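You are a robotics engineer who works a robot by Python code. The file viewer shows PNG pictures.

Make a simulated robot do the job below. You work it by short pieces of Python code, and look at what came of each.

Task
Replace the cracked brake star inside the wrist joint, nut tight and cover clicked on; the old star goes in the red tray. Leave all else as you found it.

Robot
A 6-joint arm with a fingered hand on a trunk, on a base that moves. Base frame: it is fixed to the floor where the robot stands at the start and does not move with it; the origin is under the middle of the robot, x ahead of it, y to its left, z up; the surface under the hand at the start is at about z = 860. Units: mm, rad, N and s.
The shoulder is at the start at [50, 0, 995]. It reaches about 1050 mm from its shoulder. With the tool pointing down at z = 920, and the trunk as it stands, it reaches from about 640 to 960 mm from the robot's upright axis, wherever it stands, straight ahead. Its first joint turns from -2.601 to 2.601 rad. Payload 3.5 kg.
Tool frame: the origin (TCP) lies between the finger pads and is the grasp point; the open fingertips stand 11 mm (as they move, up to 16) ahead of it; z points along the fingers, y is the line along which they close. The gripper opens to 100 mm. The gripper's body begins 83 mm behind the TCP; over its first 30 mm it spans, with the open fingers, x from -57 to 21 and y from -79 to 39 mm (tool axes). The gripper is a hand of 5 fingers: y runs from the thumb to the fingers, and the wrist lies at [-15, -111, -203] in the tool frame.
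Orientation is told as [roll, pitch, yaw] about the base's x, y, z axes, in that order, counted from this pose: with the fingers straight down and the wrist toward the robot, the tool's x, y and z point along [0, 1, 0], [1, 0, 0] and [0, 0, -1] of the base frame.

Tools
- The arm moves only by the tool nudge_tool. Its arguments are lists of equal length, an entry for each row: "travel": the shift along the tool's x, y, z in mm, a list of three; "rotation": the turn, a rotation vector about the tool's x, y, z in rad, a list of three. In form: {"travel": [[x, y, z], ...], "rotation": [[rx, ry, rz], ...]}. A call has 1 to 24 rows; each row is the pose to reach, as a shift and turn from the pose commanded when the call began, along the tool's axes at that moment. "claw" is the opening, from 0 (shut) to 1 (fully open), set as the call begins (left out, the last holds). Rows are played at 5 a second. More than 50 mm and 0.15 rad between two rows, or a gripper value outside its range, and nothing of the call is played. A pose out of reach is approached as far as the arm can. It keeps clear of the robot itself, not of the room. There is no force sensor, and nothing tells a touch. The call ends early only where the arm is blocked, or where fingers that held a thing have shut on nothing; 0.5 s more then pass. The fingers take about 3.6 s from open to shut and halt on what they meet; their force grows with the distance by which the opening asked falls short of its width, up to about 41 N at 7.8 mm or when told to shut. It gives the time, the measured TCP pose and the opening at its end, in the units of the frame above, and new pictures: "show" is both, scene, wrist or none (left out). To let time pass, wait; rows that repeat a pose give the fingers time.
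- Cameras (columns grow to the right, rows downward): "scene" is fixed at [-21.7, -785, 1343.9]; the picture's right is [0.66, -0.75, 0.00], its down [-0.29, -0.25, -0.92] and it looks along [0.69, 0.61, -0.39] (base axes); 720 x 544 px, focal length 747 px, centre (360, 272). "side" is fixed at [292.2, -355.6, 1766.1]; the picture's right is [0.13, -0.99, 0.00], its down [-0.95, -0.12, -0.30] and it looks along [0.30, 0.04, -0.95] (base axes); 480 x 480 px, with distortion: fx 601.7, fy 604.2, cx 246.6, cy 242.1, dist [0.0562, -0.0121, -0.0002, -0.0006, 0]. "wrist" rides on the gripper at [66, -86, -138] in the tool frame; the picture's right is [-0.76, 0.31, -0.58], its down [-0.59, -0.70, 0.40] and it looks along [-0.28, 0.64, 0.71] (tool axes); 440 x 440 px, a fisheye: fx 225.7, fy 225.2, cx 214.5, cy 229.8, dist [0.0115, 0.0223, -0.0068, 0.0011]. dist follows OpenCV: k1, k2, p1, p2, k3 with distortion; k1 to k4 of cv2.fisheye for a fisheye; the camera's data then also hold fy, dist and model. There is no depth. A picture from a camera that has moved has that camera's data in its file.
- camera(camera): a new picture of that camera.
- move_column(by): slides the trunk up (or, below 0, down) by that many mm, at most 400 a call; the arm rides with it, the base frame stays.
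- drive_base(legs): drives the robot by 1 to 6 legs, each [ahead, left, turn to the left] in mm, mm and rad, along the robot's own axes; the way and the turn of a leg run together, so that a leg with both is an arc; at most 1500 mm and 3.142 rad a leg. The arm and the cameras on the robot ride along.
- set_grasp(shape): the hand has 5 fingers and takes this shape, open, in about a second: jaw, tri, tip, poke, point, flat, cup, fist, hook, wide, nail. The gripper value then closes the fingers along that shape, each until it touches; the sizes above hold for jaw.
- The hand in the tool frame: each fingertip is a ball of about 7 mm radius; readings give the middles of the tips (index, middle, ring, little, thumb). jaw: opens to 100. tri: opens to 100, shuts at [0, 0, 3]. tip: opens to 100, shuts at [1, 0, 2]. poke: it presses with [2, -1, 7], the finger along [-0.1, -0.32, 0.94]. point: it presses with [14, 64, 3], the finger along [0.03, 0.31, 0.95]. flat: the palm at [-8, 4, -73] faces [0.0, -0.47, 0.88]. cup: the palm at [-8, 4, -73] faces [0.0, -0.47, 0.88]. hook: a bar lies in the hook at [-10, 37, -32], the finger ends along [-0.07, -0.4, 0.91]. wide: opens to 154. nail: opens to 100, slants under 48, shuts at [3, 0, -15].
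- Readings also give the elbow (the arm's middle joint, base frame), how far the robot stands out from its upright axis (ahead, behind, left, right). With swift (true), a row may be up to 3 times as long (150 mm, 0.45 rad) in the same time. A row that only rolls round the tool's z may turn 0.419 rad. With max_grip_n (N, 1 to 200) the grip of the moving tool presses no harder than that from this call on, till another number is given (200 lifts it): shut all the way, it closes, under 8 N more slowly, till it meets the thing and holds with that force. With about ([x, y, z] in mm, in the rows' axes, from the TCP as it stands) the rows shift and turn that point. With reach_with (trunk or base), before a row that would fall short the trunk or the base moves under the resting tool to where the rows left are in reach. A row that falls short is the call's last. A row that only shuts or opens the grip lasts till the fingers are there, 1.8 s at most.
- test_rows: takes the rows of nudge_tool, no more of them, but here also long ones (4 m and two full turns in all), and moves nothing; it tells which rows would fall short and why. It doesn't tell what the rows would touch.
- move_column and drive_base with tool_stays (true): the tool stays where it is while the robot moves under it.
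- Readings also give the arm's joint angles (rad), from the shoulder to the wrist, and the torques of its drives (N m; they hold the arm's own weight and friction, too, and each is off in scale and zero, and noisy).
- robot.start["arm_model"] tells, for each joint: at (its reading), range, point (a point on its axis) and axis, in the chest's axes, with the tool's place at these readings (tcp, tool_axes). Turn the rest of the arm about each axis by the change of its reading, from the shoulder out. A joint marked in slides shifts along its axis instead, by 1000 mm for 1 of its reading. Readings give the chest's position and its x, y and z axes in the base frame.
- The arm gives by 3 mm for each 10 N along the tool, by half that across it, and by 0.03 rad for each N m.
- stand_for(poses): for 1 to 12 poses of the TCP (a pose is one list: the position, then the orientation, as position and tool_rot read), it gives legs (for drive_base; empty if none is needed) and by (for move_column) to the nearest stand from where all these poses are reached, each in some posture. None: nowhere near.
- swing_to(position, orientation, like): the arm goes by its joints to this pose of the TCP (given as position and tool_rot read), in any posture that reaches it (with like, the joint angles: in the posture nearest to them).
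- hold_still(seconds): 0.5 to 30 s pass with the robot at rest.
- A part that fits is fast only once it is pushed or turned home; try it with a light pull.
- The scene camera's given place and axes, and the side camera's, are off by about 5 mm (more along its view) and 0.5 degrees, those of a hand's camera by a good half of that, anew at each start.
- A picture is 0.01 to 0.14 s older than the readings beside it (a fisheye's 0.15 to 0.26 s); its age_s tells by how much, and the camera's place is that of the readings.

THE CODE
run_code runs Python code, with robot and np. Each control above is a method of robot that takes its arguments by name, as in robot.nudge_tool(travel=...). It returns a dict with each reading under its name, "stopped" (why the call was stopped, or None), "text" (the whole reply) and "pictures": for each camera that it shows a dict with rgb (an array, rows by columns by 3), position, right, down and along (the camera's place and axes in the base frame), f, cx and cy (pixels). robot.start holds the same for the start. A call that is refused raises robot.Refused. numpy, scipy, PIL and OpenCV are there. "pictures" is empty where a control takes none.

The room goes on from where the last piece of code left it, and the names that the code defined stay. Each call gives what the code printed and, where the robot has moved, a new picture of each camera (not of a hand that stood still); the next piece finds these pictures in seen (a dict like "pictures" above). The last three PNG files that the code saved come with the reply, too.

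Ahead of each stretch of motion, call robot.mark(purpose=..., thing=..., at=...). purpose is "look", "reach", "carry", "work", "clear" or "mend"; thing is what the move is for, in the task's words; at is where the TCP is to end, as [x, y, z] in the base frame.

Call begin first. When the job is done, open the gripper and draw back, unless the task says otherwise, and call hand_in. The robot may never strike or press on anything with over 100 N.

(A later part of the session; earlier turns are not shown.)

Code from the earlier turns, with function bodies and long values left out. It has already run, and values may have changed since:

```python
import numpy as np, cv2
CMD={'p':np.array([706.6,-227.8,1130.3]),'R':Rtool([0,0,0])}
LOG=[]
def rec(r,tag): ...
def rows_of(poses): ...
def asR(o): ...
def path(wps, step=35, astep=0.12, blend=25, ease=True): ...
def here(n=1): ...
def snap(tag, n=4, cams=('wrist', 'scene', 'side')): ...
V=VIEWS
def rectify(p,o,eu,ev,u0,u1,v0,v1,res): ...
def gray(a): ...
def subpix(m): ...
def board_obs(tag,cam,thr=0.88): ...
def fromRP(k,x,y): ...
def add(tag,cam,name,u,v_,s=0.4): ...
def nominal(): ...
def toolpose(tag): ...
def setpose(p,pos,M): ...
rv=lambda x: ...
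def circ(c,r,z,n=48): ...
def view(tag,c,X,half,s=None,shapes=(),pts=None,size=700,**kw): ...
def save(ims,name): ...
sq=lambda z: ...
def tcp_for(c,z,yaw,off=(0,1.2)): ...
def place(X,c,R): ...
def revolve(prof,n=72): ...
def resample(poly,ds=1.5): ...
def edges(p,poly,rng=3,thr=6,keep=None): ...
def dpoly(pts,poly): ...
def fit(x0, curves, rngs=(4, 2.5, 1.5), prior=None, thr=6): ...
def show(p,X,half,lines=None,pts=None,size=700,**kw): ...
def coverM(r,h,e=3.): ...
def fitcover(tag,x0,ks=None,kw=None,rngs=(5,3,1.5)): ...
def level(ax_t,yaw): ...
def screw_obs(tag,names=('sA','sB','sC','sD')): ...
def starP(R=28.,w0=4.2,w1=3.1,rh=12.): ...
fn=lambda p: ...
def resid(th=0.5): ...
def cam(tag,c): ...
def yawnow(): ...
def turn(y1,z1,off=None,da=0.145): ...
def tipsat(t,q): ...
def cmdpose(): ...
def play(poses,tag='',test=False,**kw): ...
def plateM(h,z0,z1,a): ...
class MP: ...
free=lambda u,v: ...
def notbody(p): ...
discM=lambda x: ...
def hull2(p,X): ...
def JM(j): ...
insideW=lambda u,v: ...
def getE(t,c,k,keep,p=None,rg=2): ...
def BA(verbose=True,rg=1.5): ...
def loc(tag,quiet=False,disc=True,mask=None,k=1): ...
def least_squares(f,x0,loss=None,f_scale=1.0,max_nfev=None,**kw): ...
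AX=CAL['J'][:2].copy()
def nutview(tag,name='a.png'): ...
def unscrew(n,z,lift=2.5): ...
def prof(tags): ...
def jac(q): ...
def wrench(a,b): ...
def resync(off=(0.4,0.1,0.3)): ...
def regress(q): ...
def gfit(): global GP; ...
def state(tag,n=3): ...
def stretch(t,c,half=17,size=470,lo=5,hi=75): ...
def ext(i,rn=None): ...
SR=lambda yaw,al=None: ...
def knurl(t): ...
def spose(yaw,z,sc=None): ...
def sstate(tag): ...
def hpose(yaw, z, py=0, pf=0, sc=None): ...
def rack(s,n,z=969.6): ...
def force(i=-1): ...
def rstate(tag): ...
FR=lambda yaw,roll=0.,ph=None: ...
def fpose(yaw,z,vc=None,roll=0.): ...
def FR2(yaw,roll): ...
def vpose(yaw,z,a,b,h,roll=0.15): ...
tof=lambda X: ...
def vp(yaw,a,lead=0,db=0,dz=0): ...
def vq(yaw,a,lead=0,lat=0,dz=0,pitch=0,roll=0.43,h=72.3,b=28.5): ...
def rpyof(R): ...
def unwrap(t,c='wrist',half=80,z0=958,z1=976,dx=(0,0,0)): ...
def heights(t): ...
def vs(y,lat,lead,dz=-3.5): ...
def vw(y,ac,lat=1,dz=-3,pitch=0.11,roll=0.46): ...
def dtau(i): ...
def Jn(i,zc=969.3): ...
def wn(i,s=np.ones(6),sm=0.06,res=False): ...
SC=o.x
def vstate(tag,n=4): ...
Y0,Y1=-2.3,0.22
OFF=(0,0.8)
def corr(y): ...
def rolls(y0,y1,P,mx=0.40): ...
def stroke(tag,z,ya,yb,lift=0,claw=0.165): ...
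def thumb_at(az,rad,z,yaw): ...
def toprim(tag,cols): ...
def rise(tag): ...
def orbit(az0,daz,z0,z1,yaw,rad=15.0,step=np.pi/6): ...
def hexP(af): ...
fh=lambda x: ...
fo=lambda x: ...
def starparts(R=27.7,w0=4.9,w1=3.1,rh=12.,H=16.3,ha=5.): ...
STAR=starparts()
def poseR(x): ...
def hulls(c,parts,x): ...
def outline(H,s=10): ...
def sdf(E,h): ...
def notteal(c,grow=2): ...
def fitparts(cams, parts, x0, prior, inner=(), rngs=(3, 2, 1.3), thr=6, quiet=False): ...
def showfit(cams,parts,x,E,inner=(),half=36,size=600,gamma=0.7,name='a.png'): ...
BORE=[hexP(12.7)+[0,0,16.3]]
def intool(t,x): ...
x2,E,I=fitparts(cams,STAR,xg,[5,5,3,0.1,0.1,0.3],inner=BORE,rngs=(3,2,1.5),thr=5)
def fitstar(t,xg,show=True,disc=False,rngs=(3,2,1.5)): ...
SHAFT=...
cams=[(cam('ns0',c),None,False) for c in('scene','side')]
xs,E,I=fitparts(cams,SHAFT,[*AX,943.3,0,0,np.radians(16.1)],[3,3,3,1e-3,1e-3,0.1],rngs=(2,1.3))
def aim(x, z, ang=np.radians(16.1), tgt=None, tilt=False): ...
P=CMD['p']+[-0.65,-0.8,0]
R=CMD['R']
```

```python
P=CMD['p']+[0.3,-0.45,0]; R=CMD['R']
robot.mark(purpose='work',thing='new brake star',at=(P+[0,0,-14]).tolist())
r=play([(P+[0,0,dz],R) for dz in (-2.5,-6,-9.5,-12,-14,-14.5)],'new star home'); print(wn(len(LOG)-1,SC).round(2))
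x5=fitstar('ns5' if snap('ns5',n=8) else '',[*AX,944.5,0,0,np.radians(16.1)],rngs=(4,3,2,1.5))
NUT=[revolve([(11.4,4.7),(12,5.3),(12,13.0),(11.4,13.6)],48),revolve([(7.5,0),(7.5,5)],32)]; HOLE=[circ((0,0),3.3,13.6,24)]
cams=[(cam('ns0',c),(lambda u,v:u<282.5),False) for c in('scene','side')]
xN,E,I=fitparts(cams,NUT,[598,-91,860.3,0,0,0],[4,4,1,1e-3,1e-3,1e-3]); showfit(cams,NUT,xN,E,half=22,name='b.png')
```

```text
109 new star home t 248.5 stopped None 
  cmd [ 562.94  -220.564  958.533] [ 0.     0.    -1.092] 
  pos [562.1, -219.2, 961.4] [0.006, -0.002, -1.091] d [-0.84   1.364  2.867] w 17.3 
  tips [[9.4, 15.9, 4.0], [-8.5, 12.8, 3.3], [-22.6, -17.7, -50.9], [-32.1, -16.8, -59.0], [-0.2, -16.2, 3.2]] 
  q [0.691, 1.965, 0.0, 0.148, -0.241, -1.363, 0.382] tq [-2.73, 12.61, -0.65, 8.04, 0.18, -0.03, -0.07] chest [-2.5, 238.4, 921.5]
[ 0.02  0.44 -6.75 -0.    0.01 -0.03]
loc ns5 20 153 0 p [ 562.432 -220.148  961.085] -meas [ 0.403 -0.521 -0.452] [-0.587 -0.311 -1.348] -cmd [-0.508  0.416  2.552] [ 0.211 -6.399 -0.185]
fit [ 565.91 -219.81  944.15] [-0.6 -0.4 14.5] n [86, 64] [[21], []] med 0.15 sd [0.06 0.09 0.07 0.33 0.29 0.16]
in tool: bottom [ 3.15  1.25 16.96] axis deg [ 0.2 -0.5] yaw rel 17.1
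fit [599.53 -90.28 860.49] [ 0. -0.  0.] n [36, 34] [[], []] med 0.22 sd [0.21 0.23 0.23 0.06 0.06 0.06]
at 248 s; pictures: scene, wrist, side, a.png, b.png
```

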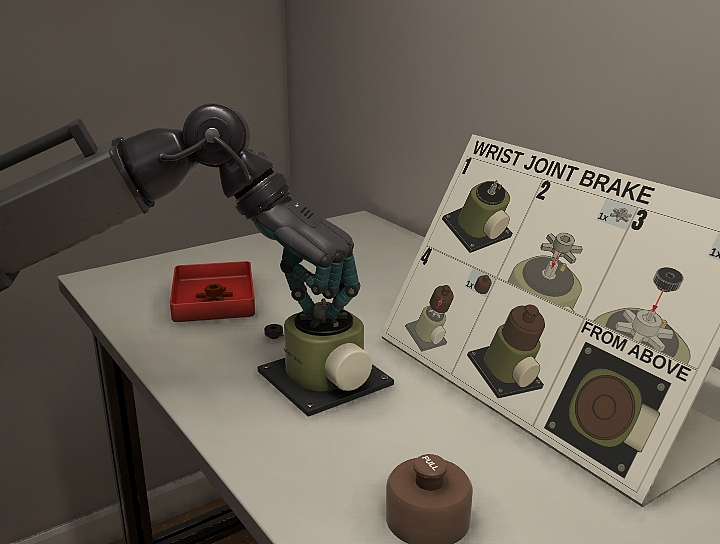

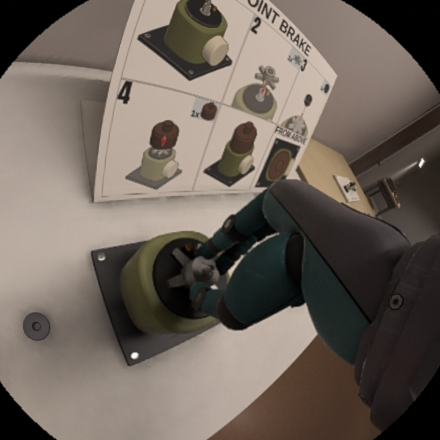

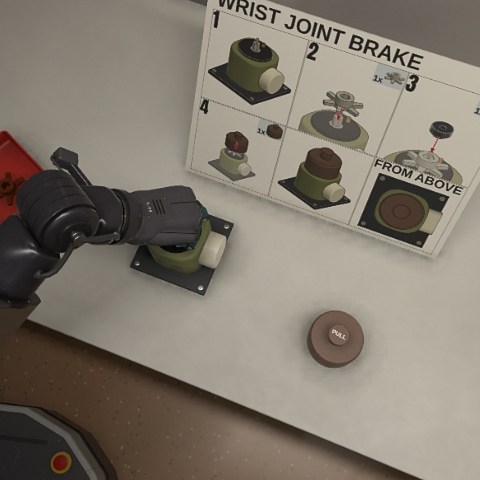

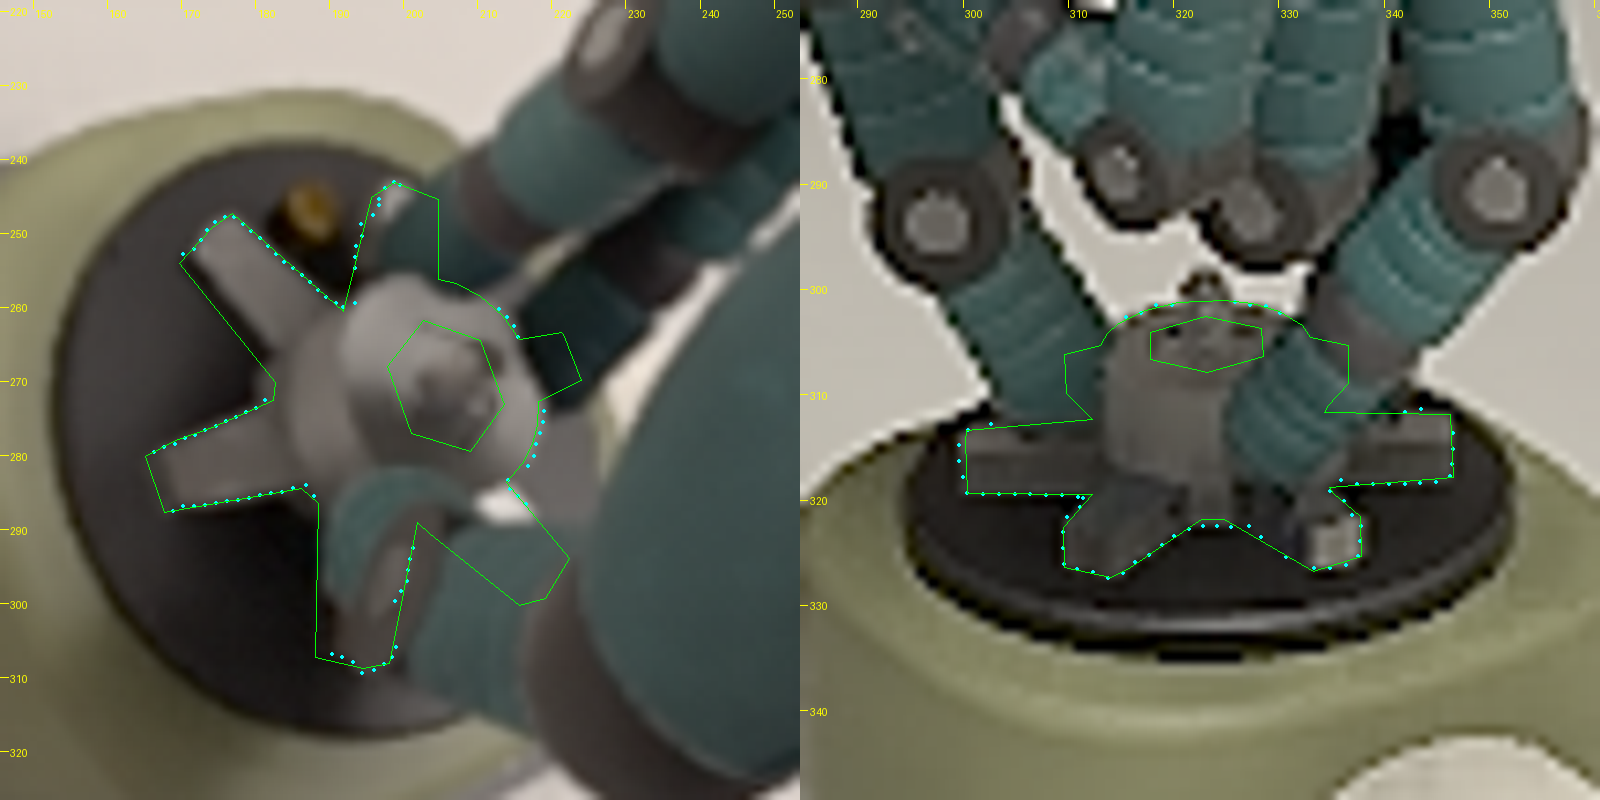

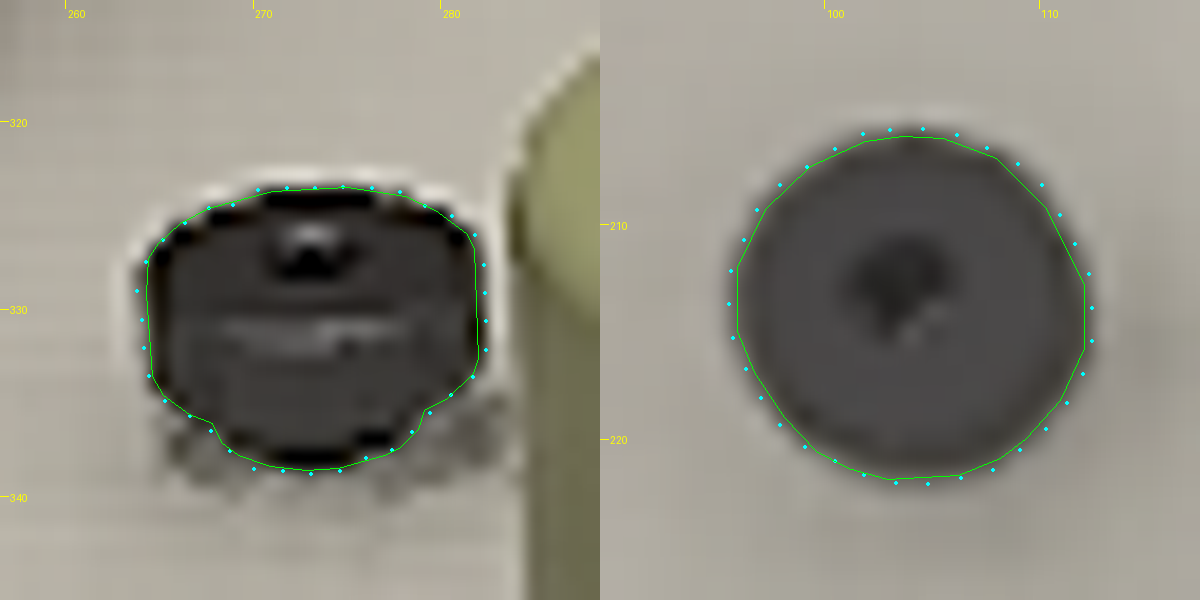

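```python
NUT=[revolve([(11.7,4.7),(12.3,5.3),(12.3,13.0),(11.7,13.6)],48),revolve([(7.5,0),(7.5,5)],32)]
PN=tcp_for(xN[:2],896,Y1,OFF)
robot.mark(purpose='clear',thing='new brake star',at=(CMD['p']+[0,0,35]).tolist())
P=CMD['p'].copy(); R=CMD['R']
ps=[(P+[0.5,0.5,dz],R) for dz in (3,3.3,3.6,4.5)]+[(P+[1.5,1,dz],R) for dz in (12,)]
c0=dict(CMD); CMD['p']=ps[-1][0]; ps+=path([(P+[3,5,42],yawnow()+0.05),(np.array([595,-108,995.]),-0.3),(PN+[0,0,35],Y1),(PN,Y1)],step=30,astep=0.14,blend=18); CMD.update(c0); print(len(ps))
robot.mark(purpose='reach',thing='nut',at=tcp_for(xN[:2],873,Y1,OFF).tolist())
r=play(ps+[ps[-1]]*2,'over nut',claw=0.40)
t='np0'; snap(t,n=6)
cams=[(cam(t,'wrist'),notteal(cam(t,'wrist')),True)]
xw,E,I=fitparts(cams,NUT,xN,[5,5,1,1e-3,1e-3,1e-3],inner=HOLE,rngs=(5,3,2,1.5)); intool(t,xw); showfit(cams,NUT,xw,E,inner=HOLE,size=700,half=35)
cams=[(cam(t,c),notteal(cam(t,c)),False) for c in('scene','side')]
x6,E,I=fitparts(cams,STAR,x5,[3,3,3,0.1,0.1,0.3],rngs=(2,1.4)); save([view(t,c,[*AX,955],40,gamma=0.6,size=600) for c in('scene','side')],'b.png')
```

```text
18
110 over nut t 252.8 stopped None 
  cmd [598.752 -90.458 896.   ] [0.   0.   0.22] 
  pos [597.4, -89.5, 895.5] [-0.002, 0.0, 0.219] d [-1.352  0.958 -0.5  ] w 42.0 
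  tips [[10.0, 27.5, 4.4], [-8.8, 26.2, 3.2], [-23.5, -17.0, -41.3], [-33.6, -15.5, -49.1], [0.3, -28.0, 3.1]] 
  q [0.695, 1.871, 0.0, 0.122, 0.496, -1.452, -0.862] tq [-2.51, 16.92, -0.7, 7.84, 0.78, 0.51, 0.03] chest [-2.2, 238.2, 921.4]
fit [596.78 -89.26 863.15] [ 0. -0. -0.] n [58] [[15]] med 0.09 sd [0.36 0.17 0.59 0.06 0.06 0.06]
in tool: bottom [ 0.82 -0.62 32.57] axis deg [-0.1 -0. ] yaw rel 47.5
fit [ 567.02 -218.55  943.62] [-0.2 -0.3 15.2] n [81, 113] [[], []] med 0.21 sd [0.12 0.1  0.12 0.   0.34 0.19]
at 253 s; pictures: scene, wrist, side, a.png, b.png
```

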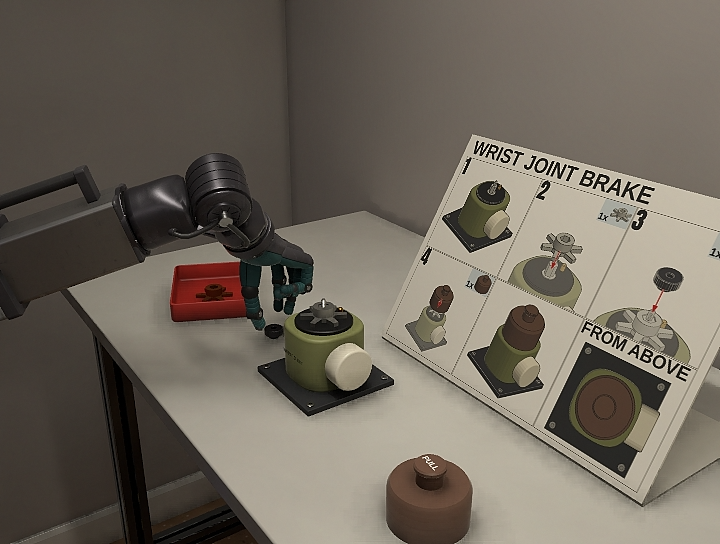

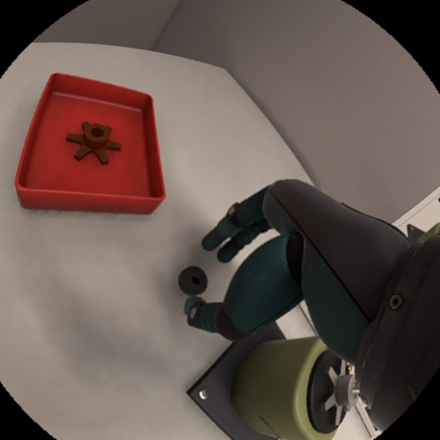

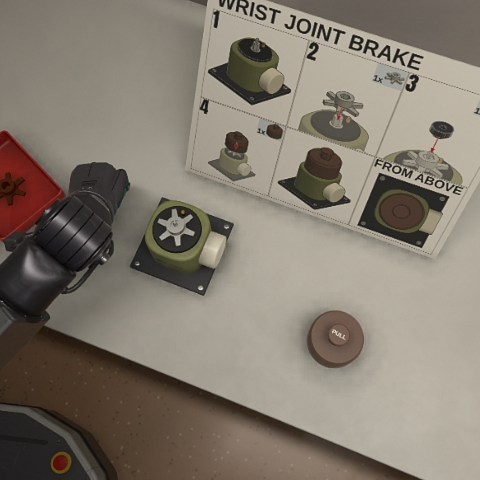

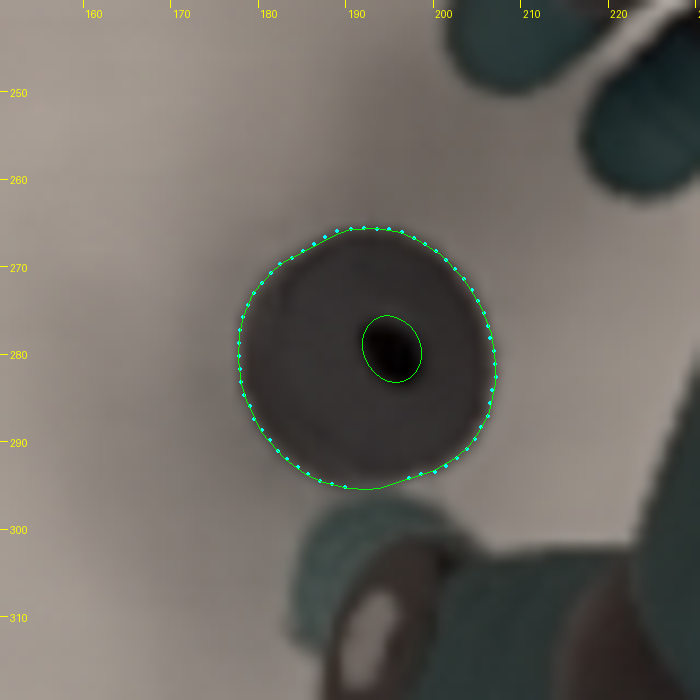

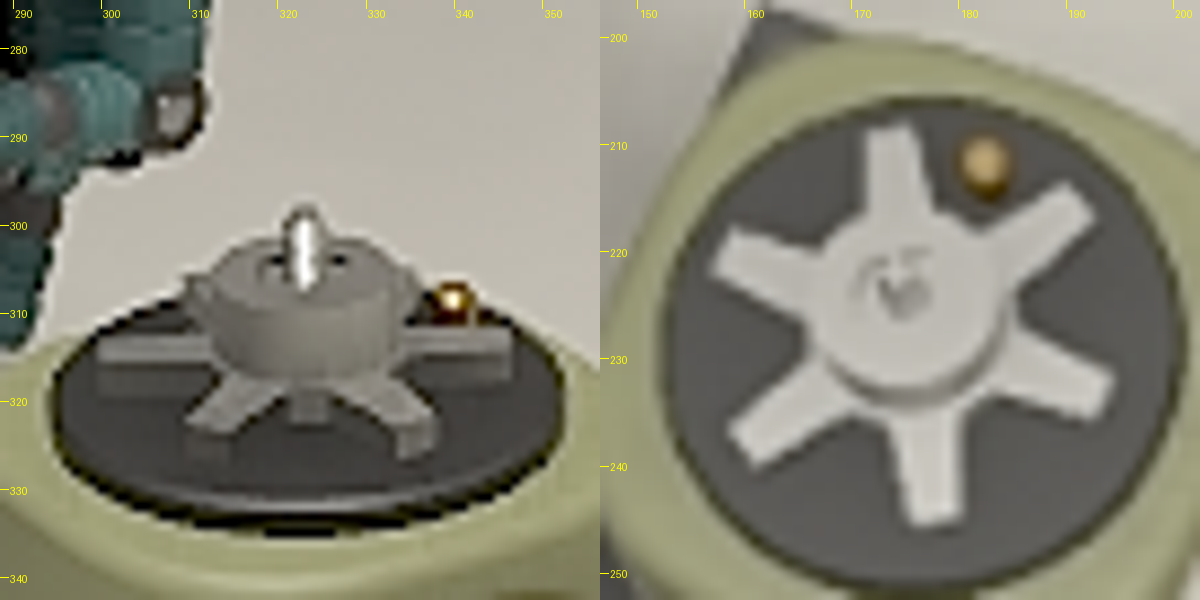

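```python
NUT=[revolve([(11.95,4.7),(12.55,5.3),(12.55,13.0),(11.95,13.6)],48),revolve([(7.5,0),(7.5,5)],32)]; HOLE=[circ((0,0),3.0,13.2,24)]
P=CMD['p']*[1,1,0]+[0.2,0,873.8]
r=play([(P+[0,0,dz],asR(Y1)) for dz in (16,8,2.5,0)],'at nut')
r=play(here(1),'close',claw=0.165); print(force().round(1))
PS=tcp_for(AX,985,Y1,OFF)
robot.mark(purpose='carry',thing='nut',at=tcp_for(AX,977,Y1,OFF).tolist())
ps=[(CMD['p']+[0,0,dz],CMD['R']) for dz in (3,11)]
c0=dict(CMD); CMD['p']=ps[-1][0]; ps+=path([(P+[0,0,60],Y1),(np.array([595,-108,992.]),Y1),(PS+[3,10,17],Y1),(PS,Y1)],step=26,blend=14); CMD.update(c0)
r=play(ps+[ps[-1]]*2,'nut over stud')
def fitnut(t,xg,rngs=(4,3,2,1.5),tilt=0.06):
    loc(t,disc=False)
    cams=[(cam(t,'wrist'),notteal(cam(t,'wrist')),True),(cam(t,'scene'),notteal(cam(t,'scene'),1),False)]
    x,E,I=fitparts(cams,NUT,xg,[4,4,3,tilt,tilt,1e-3],inner=HOLE,rngs=rngs,thr=6); intool(t,x); showfit(cams,NUT,x,E,inner=HOLE,size=800,half=30,gamma=0.6)
    return x
t='np1'; snap(t,n=8); p,R=toolpose(t); y1=fitnut(t,np.r_[p+R@[0,0.8,12.5],0,0,0])
```

```text
111 at nut t 254.1 stopped None 
  cmd [598.952 -90.458 873.8  ] [0.   0.   0.22] 
  pos [598.0, -89.6, 873.4] [-0.002, 0.002, 0.219] d [-0.952  0.858 -0.4  ] w 42.0 
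  tips [[10.0, 27.5, 4.4], [-8.8, 26.2, 3.2], [-23.5, -17.0, -41.3], [-33.6, -15.5, -49.1], [0.3, -28.0, 3.1]] 
  q [0.695, 1.833, 0.0, 0.117, 0.497, -1.419, -0.878] tq [-3.23, 16.46, -0.49, 6.99, 0.76, 0.63, -0.02] chest [-2.1, 238.2, 921.4]
112 close t 255.6 stopped None 
  cmd [598.952 -90.458 873.8  ] [0.   0.   0.22] 
  pos [598.0, -89.6, 873.4] [-0.002, 0.0, 0.217] d [-0.952  0.858 -0.4  ] w 16.9 
  tips [[7.5, 16.8, 4.0], [-9.1, 15.1, 3.0], [-22.8, -17.6, -47.3], [-31.2, -17.6, -56.1], [3.7, -15.0, 1.2]] 
  q [0.695, 1.833, 0.0, 0.117, 0.497, -1.419, -0.878] tq [-2.6, 17.14, -0.5, 7.29, 0.9, 0.4, -0.01] chest [-2.1, 238.2, 921.4]
[-0.1  0.1  0.5  0.   0.1  0. ]
113 nut over stud t 259.1 stopped None 
  cmd [ 565.367 -219.666  985.   ] [0.   0.   0.22] 
  pos [564.9, -218.7, 983.5] [-0.002, 0.0, 0.217] d [-0.467  0.966 -1.5  ] w 17.0 
  tips [[9.8, 15.5, 4.0], [-9.7, 15.2, 3.9], [-23.3, -18.6, -55.3], [-31.5, -16.7, -63.0], [0.8, -17.1, 3.1]] 
  q [0.883, 1.963, 0.0, 0.216, 0.562, -1.621, -0.967] tq [-2.9, 19.3, -0.79, 10.75, 0.89, 0.49, 0.0] chest [-2.2, 238.0, 921.4]
loc np1 8 135 0 p [ 564.91  -219.075  984.191] -meas [-0.004 -0.164  0.252] [ 0.123  1.183 -0.646] -cmd [-0.457  0.591 -0.809] [-2.058  0.876 -3.533]
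fit [ 565.85 -219.5   970.76] [-0.9 -0.3 -0. ] n [29, 17] [[15], []] med 0.11 sd [0.29 0.21 0.15 1.13 1.34 0.06]
in tool: bottom [-0.59  0.85 13.43] axis deg [ 0.8 -0.2] yaw rel 47.6
at 259 s; pictures: scene, wrist, side, a.png
```

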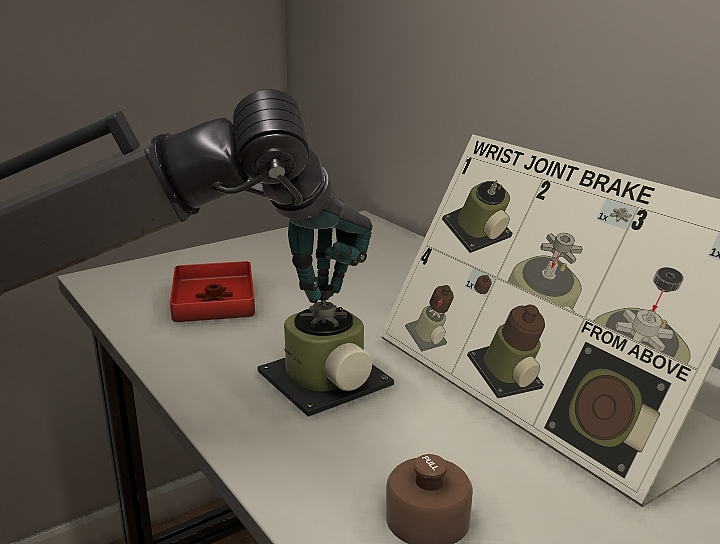

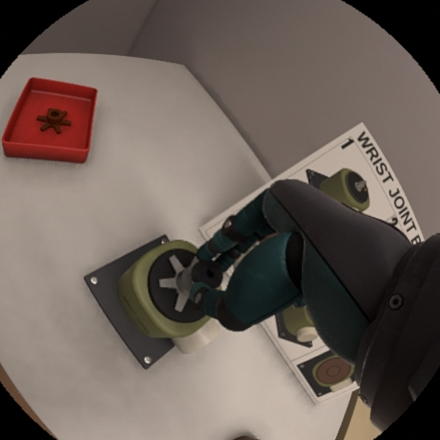

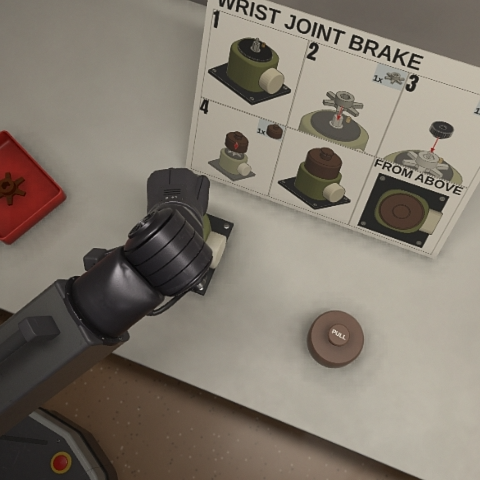

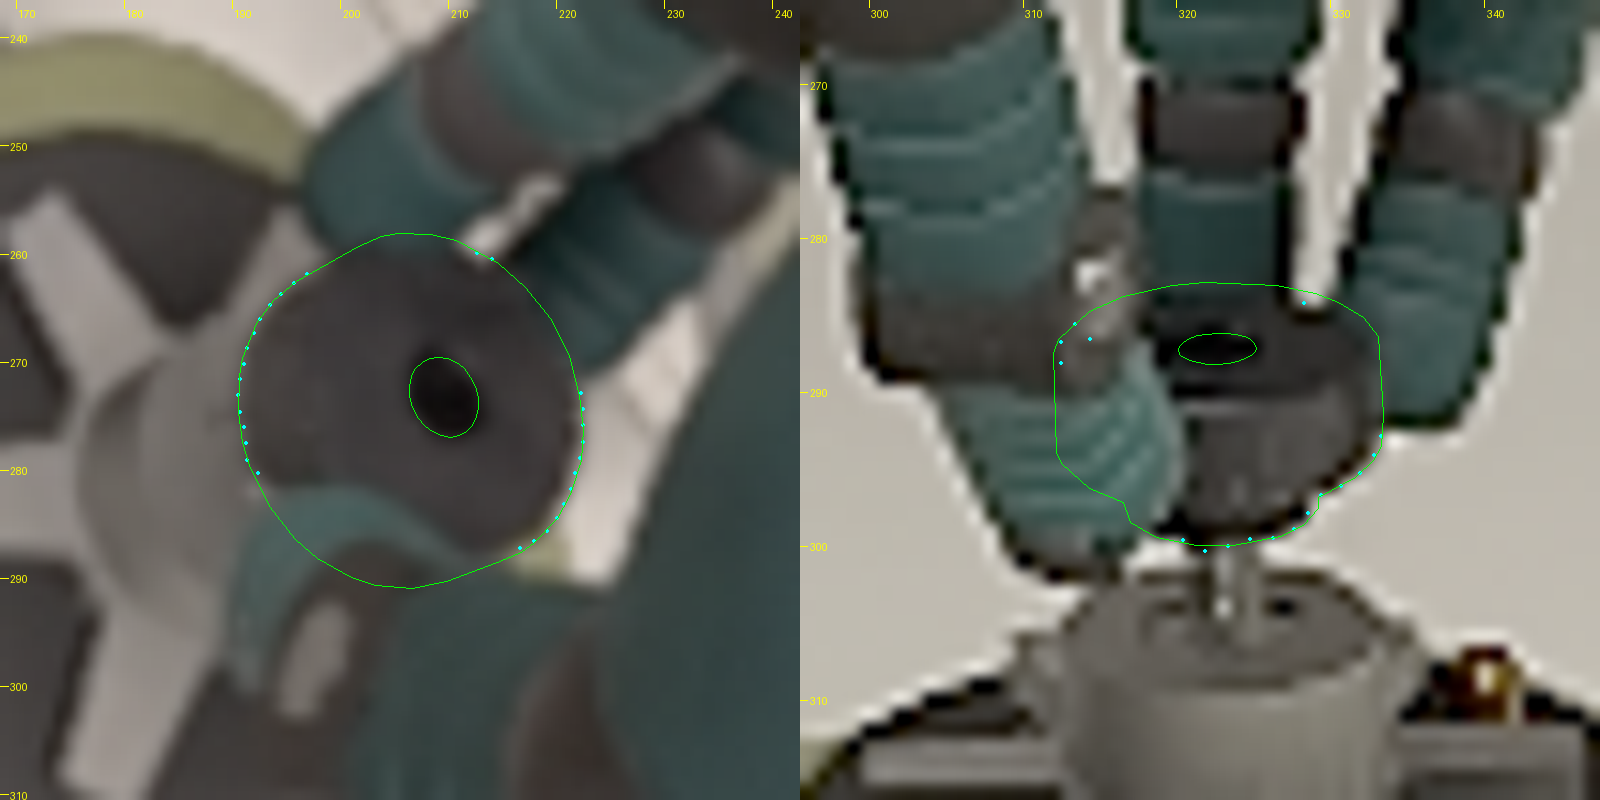

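```python
P=CMD['p']+[0.3,0,0]; R=CMD['R']
r=play([(P+[0,0,dz],R) for dz in (-1.5,-3.5,-5.5,-7.2,-7.8,-7.8)],'nut on stud'); print(wn(len(LOG)-1,SC).round(2))
t='np2'; snap(t,n=8); y2=fitnut(t,[*AX,964.3,0,0,0])
```

```text
114 nut on stud t 260.8 stopped None 
  cmd [ 565.667 -219.666  977.2  ] [0.   0.   0.22] 
  pos [566.0, -219.4, 977.9] [-0.002, 0.0, 0.217] d [0.333 0.266 0.7  ] w 18.1 
  tips [[8.5, 16.0, 4.2], [-9.7, 15.2, 3.9], [-23.3, -18.6, -55.3], [-31.7, -17.6, -62.8], [0.8, -17.1, 3.1]] 
  q [0.883, 1.953, 0.0, 0.215, 0.564, -1.613, -0.972] tq [-2.66, 17.8, -0.65, 10.1, 0.76, 0.35, 0.03] chest [-2.3, 238.0, 921.5]
[ 0.06  0.32 -1.47 -0.    0.01 -0.06]
loc np2 9 138 0 p [ 565.434 -219.613  977.86 ] -meas [-0.449  0.016  0.297] [-0.306  1.088 -0.112] -cmd [-0.233  0.053  0.66 ] [-2.077 -0.026 -3.178]
fit [ 566.27 -219.73  964.72] [ 0.1 -0.9  0. ] n [26, 18] [[15], []] med 0.13 sd [0.31 0.21 0.16 1.13 1.33 0.06]
in tool: bottom [-0.27  0.8  13.14] axis deg [-0.1 -0.9] yaw rel 47.6
at 261 s; pictures: scene, wrist, side, a.png
```

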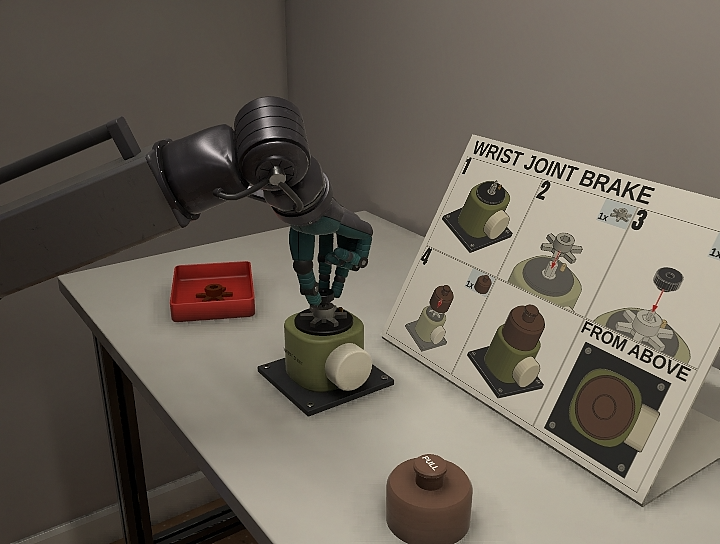

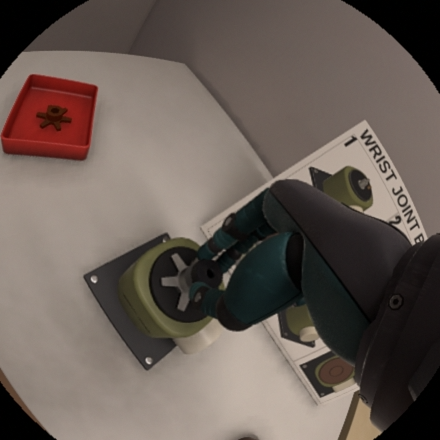

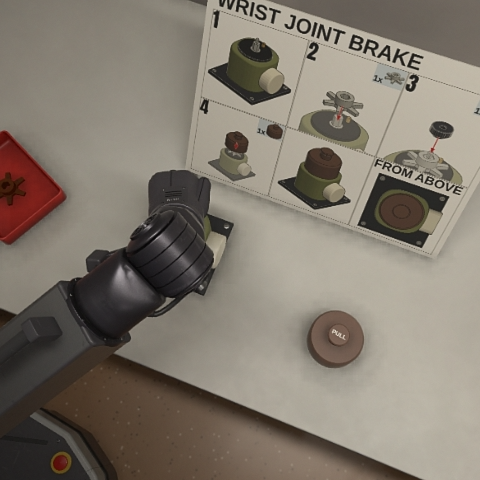

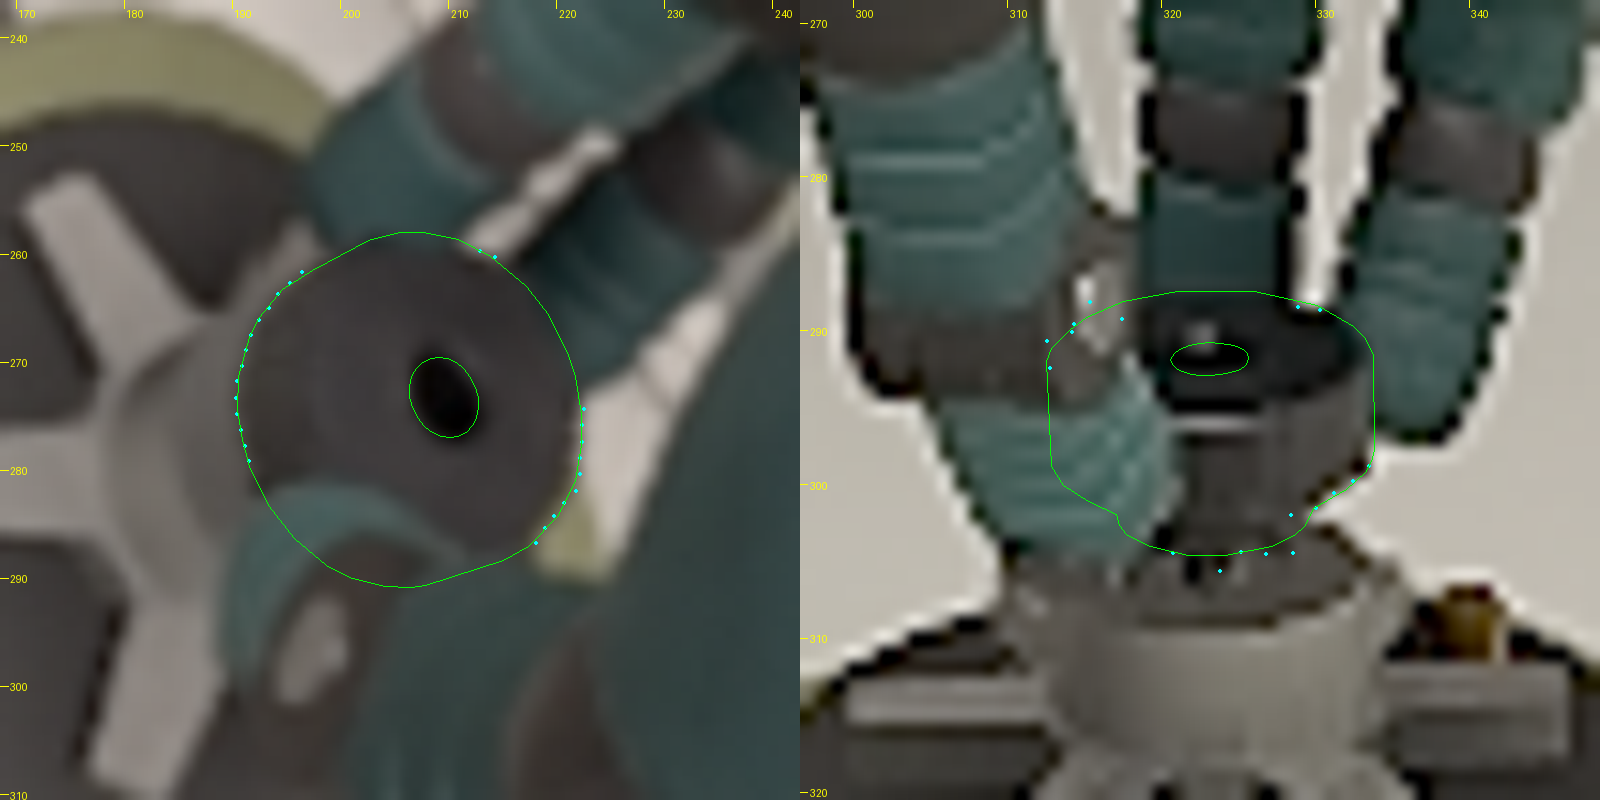

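```python
P=np.array([*AX,976.6])
robot.mark(purpose='work',thing='nut',at=[*AX,973.3])
r=play([(P,asR(Y1-0.12))]+rolls(Y1-0.12,Y0,P,mx=0.3),'screw 1'); print(wn(len(LOG)-1,SC).round(2))
def back(z):
    P=np.array([*AX,z]); return play(here(1)+[(P,asR(Y0+0.12))]+rolls(Y0+0.12,Y1,P),'back',claw=0.33)
def screw(tag,claw=0.165):
    r=play(here(1)+rolls(Y1,Y0,CMD['p'].copy()),tag,claw=claw)
    if r['stopped']: resync()
    print(wn(len(LOG)-1,SC).round(2)); return r
back(976.6)
t='c1'; snap(t,n=6); nutview(t); print(gray(V[t]['scene']['rgb'])[286:306,318:337].round().astype(int)); print(gray(V['np2']['scene']['rgb'])[286:306,318:337].round().astype(int))
```

```text
115 screw 1 t 263.4 stopped None 
  cmd [ 566.148 -219.491  976.6  ] [ 0.   0.  -2.3] 
  pos [566.1, -218.5, 976.3] [0.004, 0.001, -2.3] d [-0.048  0.991 -0.3  ] w 17.7 
  tips [[8.5, 16.0, 4.2], [-8.6, 15.1, 4.6], [-23.9, -19.0, -53.0], [-32.0, -16.0, -60.2], [0.8, -17.1, 3.1]] 
  q [0.565, 1.932, 0.0, 0.251, -0.693, -1.953, 1.478] tq [-2.12, 17.25, -0.54, 8.43, -0.66, 0.18, 0.05] chest [-2.0, 238.4, 921.4]
[-0.34 -0.7  -1.6  -0.05  0.04 -0.08]
116 back t 266.7 stopped None 
  cmd [ 566.148 -219.491  976.6  ] [0.   0.   0.22] 
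  pos [565.5, -220.2, 975.7] [-0.002, -0.001, 0.226] d [-0.648 -0.709 -0.9  ] w 31.6 
  tips [[9.2, 22.6, 4.3], [-8.5, 23.9, 3.1], [-23.0, -17.1, -41.3], [-32.7, -16.0, -49.5], [-0.9, -25.0, 3.0]] 
  q [0.883, 1.951, 0.0, 0.215, 0.567, -1.614, -0.979] tq [-2.62, 17.75, -0.41, 9.17, 0.92, 0.37, 0.04] chest [-2.2, 238.0, 921.4]
[[141 142 155 137   1  18  21  20  18  17  15  15  13   9   0 174 175  50   1]
 [149 155 173 106   2  20  21  22  20  18  15  15  13   4   0 177 130   0  15]
 [159 122 122  34   7  14  14  12  11  10  15  16  14   0  58 174  83   0  17]
 [  0   0   0   6  12  12  10  10   7   4   4   1   3   0  81 169  74   0  15]
 [ 12  13  14  20  21  14  17  14   8  12  13  12   3   0  61 182  37   1  18]
 [ 14  17  12   3   0   0   0   1   6   7   5   4   5   0   0  95  98   1  20]
 [ 20  17   1   0   0   0   1   0   3   9   6   3   4   5   0   3 140   0  17]
 [ 15  17  19  15   3   3   5   6   8  11   9   9   8   3   3   3 160   0   0]
 [ 14  15  15  14  16  15  12  11  14  11  10   8   3  13  27   0 170 157   0]
 [ 17  15  14  11  10   8   8   6   4   9   9  13  25  24  24   2 161 170 160]
 [  0  22  28  31  43  47  43  52  33  22  25  28  31  23  28   0 166 156 158]
 [  0   4  23  16  22  22  20  24  27  28  30  26  26  24  26   0 164 153 146]
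 [  4  17  25  22  22  24  26  27  28  28  28  27  29  24  24   0 164 154 147]
 [ 20  14  25  22  23  24  26  26  28  28  29  27  28  22  12  11 181 149 148]
 [ 62  10  18  22  22  24  26  27  27  28  28  26  22   4   0 150 162 151 150]
 [ 62   6  15  24  23  24  25  25  27  27  27  23   5 107 184 157 153 150 149]
 [ 74  12  23  24  25  26  28  41  27  40  36  30 105 170 175 149 149 150 151]
 [ 64  12  11  16  20  22  21  19  24  10  15  23  10   1  97 173 155 151 152]
 [ 80  14   0   1   4   6   7   6   9  11  36  27  25  20   2 102 183 167 158]
 [ 58  17  32  29   0  14   9  46  32  26  18  26  26  27  20   3  67  79 150]]
[[ 35  13  19  18  18  17  15  14  14  10   0  52 174  97   0  22  31  40  47]
 [ 30  13  19  20  20  19  18  17  14  11   0  82 180  95   0  16  24  26  33]
 [ 30  11   7   8   7   7   7   7   7   4   0 100 212  54  14  30  40  37  31]
 [ 25   4   9  10   6   6   7   8   8   7   1   0   3   0  23  27  39  42  47]
 [ 26   5  11   8  30  49   5   7   9   7   7   5   4   3   6  29  36  37  42]
 [ 24   3   6   2  22  38   0   0   3   7   7   7   7   7   2  12  34  32  34]
 [ 98   0   1   0   0   0   0   0   3  11   7   7   7   6   1  14  33  37  33]
 [ 72  50   3   9  10  10   9  13  10   9   8   5   5   2   9  36  30  38  34]
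 [ 58  94   0   7  10  10  10  10   9   6   4   1   8  20  28  40  24  33  30]
 [ 73  65  37   0   0   0   0   0   1  22  18  28  31  34  33  40  20  28  30]
 [ 58  50  70  68  85  92  87  69  45  36  26  32  31  29  34  41   5  15  20]
 [ 47  50  67  20   1   6   8  11  16  27  21  31  30  29  33  31  67  34   2]
 [ 43  65  60  26  11  16  19  17  19  28  26  30  29  29  31  20 186 186 161]
 [ 73  51  58  25  10  18  19  20  20  27  26  29  30  26  17   2 179 152 153]
 [ 61  45  56  57   9  17  18  19  19  26  23  29  22   5  62 170 160 150 148]
 [ 50  45  64  41  10  18  15  21  25  24  21  21   5 146 177 159 152 150 150]
 [ 46  47  70  12  15  19  19  21  33  28  26  32 130 166 163 155 151 149 150]
 [ 45  63   0   3  11  12  14  15  15  12  29  28  18   4  96 172 157 151 151]
 [ 46  22   0   9  17  14  14  22  27  11  13  36  34  27   8 106 187 168 157]
 [ 31  19  33  37   0  10   1  44  33  31  25  35  34  34  28   8  67  82 152]]
at 267 s; pictures: scene, wrist, side, a.png
```

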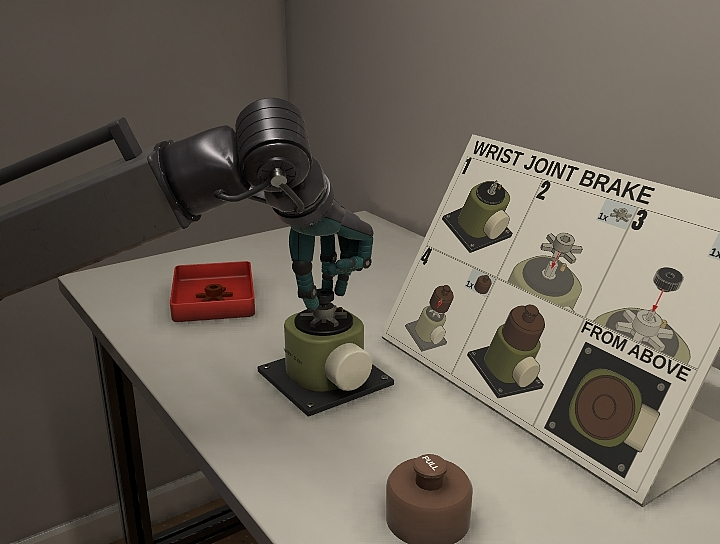

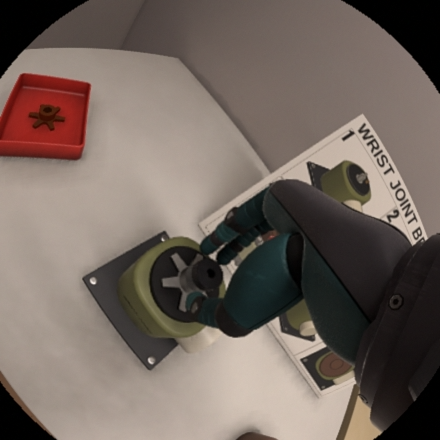

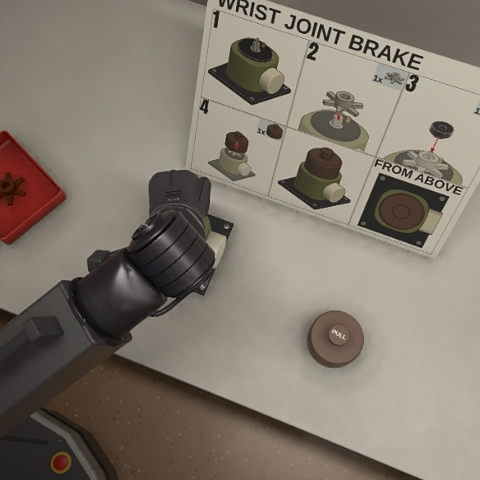

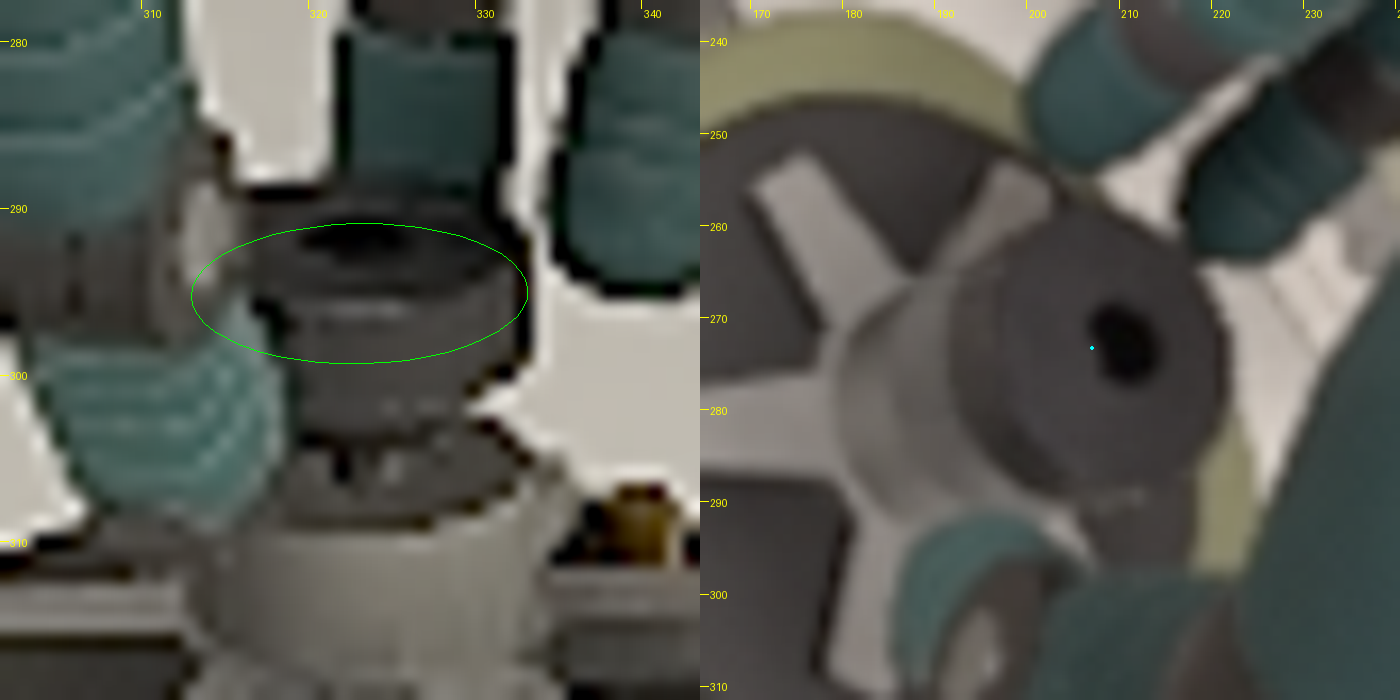

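```python
import io, contextlib
NUTS=[revolve([(11.7,4.7),(12.3,5.3),(12.3,13.0),(11.7,13.6)],96),revolve([(7.5,0),(7.5,5)],48)]
def nutz(t,z0):
    c=cam(t,'scene'); k=notteal(c,1); z=z0
    for rg in (2.0,1.2):
        x=np.array([*AX,z,0,0,0]); h=hulls(c,NUTS[:1],x)[0]; E=edges(c,h,rg,70,k)
        z=least_squares(lambda q:sdf(E,hulls(c,NUTS[:1],np.array([*AX,q[0],0,0,0]))[0])/0.3,[z],loss='cauchy').x[0]
    return round(z,2),len(E)
for t,z in (('over_nut',960),('s0',960),('f0',960),('n0',960),('o0',963),('o1',963.4),('o2',964),('np2',964),('c1',964)): print(t,nutz(t,z))
z=nutz('c1',964)[0]
for k in (2,3,4):
    with contextlib.redirect_stdout(io.StringIO()):
        r=screw('screw %d'%k); w=wn(len(LOG)-1,SC); tp=r['fingertips']
        if not r['stopped']: r2=back(z+12.6)
    if r['stopped']: print(r['text']); break
    t='c%d'%k; snap(t,n=5); z=nutz(t,z-0.3)[0]; print(t,z,w.round(2),tp[0],tp[1],tp[4])
nutview(t)
```

```text
over_nut (np.float64(960.68), 29)
s0 (np.float64(960.75), 23)
f0 (np.float64(960.74), 22)
n0 (np.float64(960.33), 14)
o0 (np.float64(963.74), 32)
o1 (np.float64(964.09), 32)
o2 (np.float64(964.56), 33)
np2 (np.float64(964.47), 5)
c1 (np.float64(964.27), 16)
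c2 963.73 [-1.14  1.68  1.58  0.02 -0.02  0.01] [8.2, 13.7, 3.6] [-8.9, 16.0, 3.0] [-0.5, -17.8, 2.1]
c3 963.42 [-1.19 -0.98  2.36 -0.02  0.02  0.01] [9.3, 16.3, 4.7] [-9.1, 15.6, 3.8] [0.5, -16.8, 2.0]
c4 963.16 [ 4.64 -3.15 -0.28 -0.02  0.03 -0.08] [7.8, 17.1, 4.0] [-9.4, 12.2, 2.7] [-1.9, -16.1, 1.3]
at 285 s; pictures: scene, wrist, side, a.png
```

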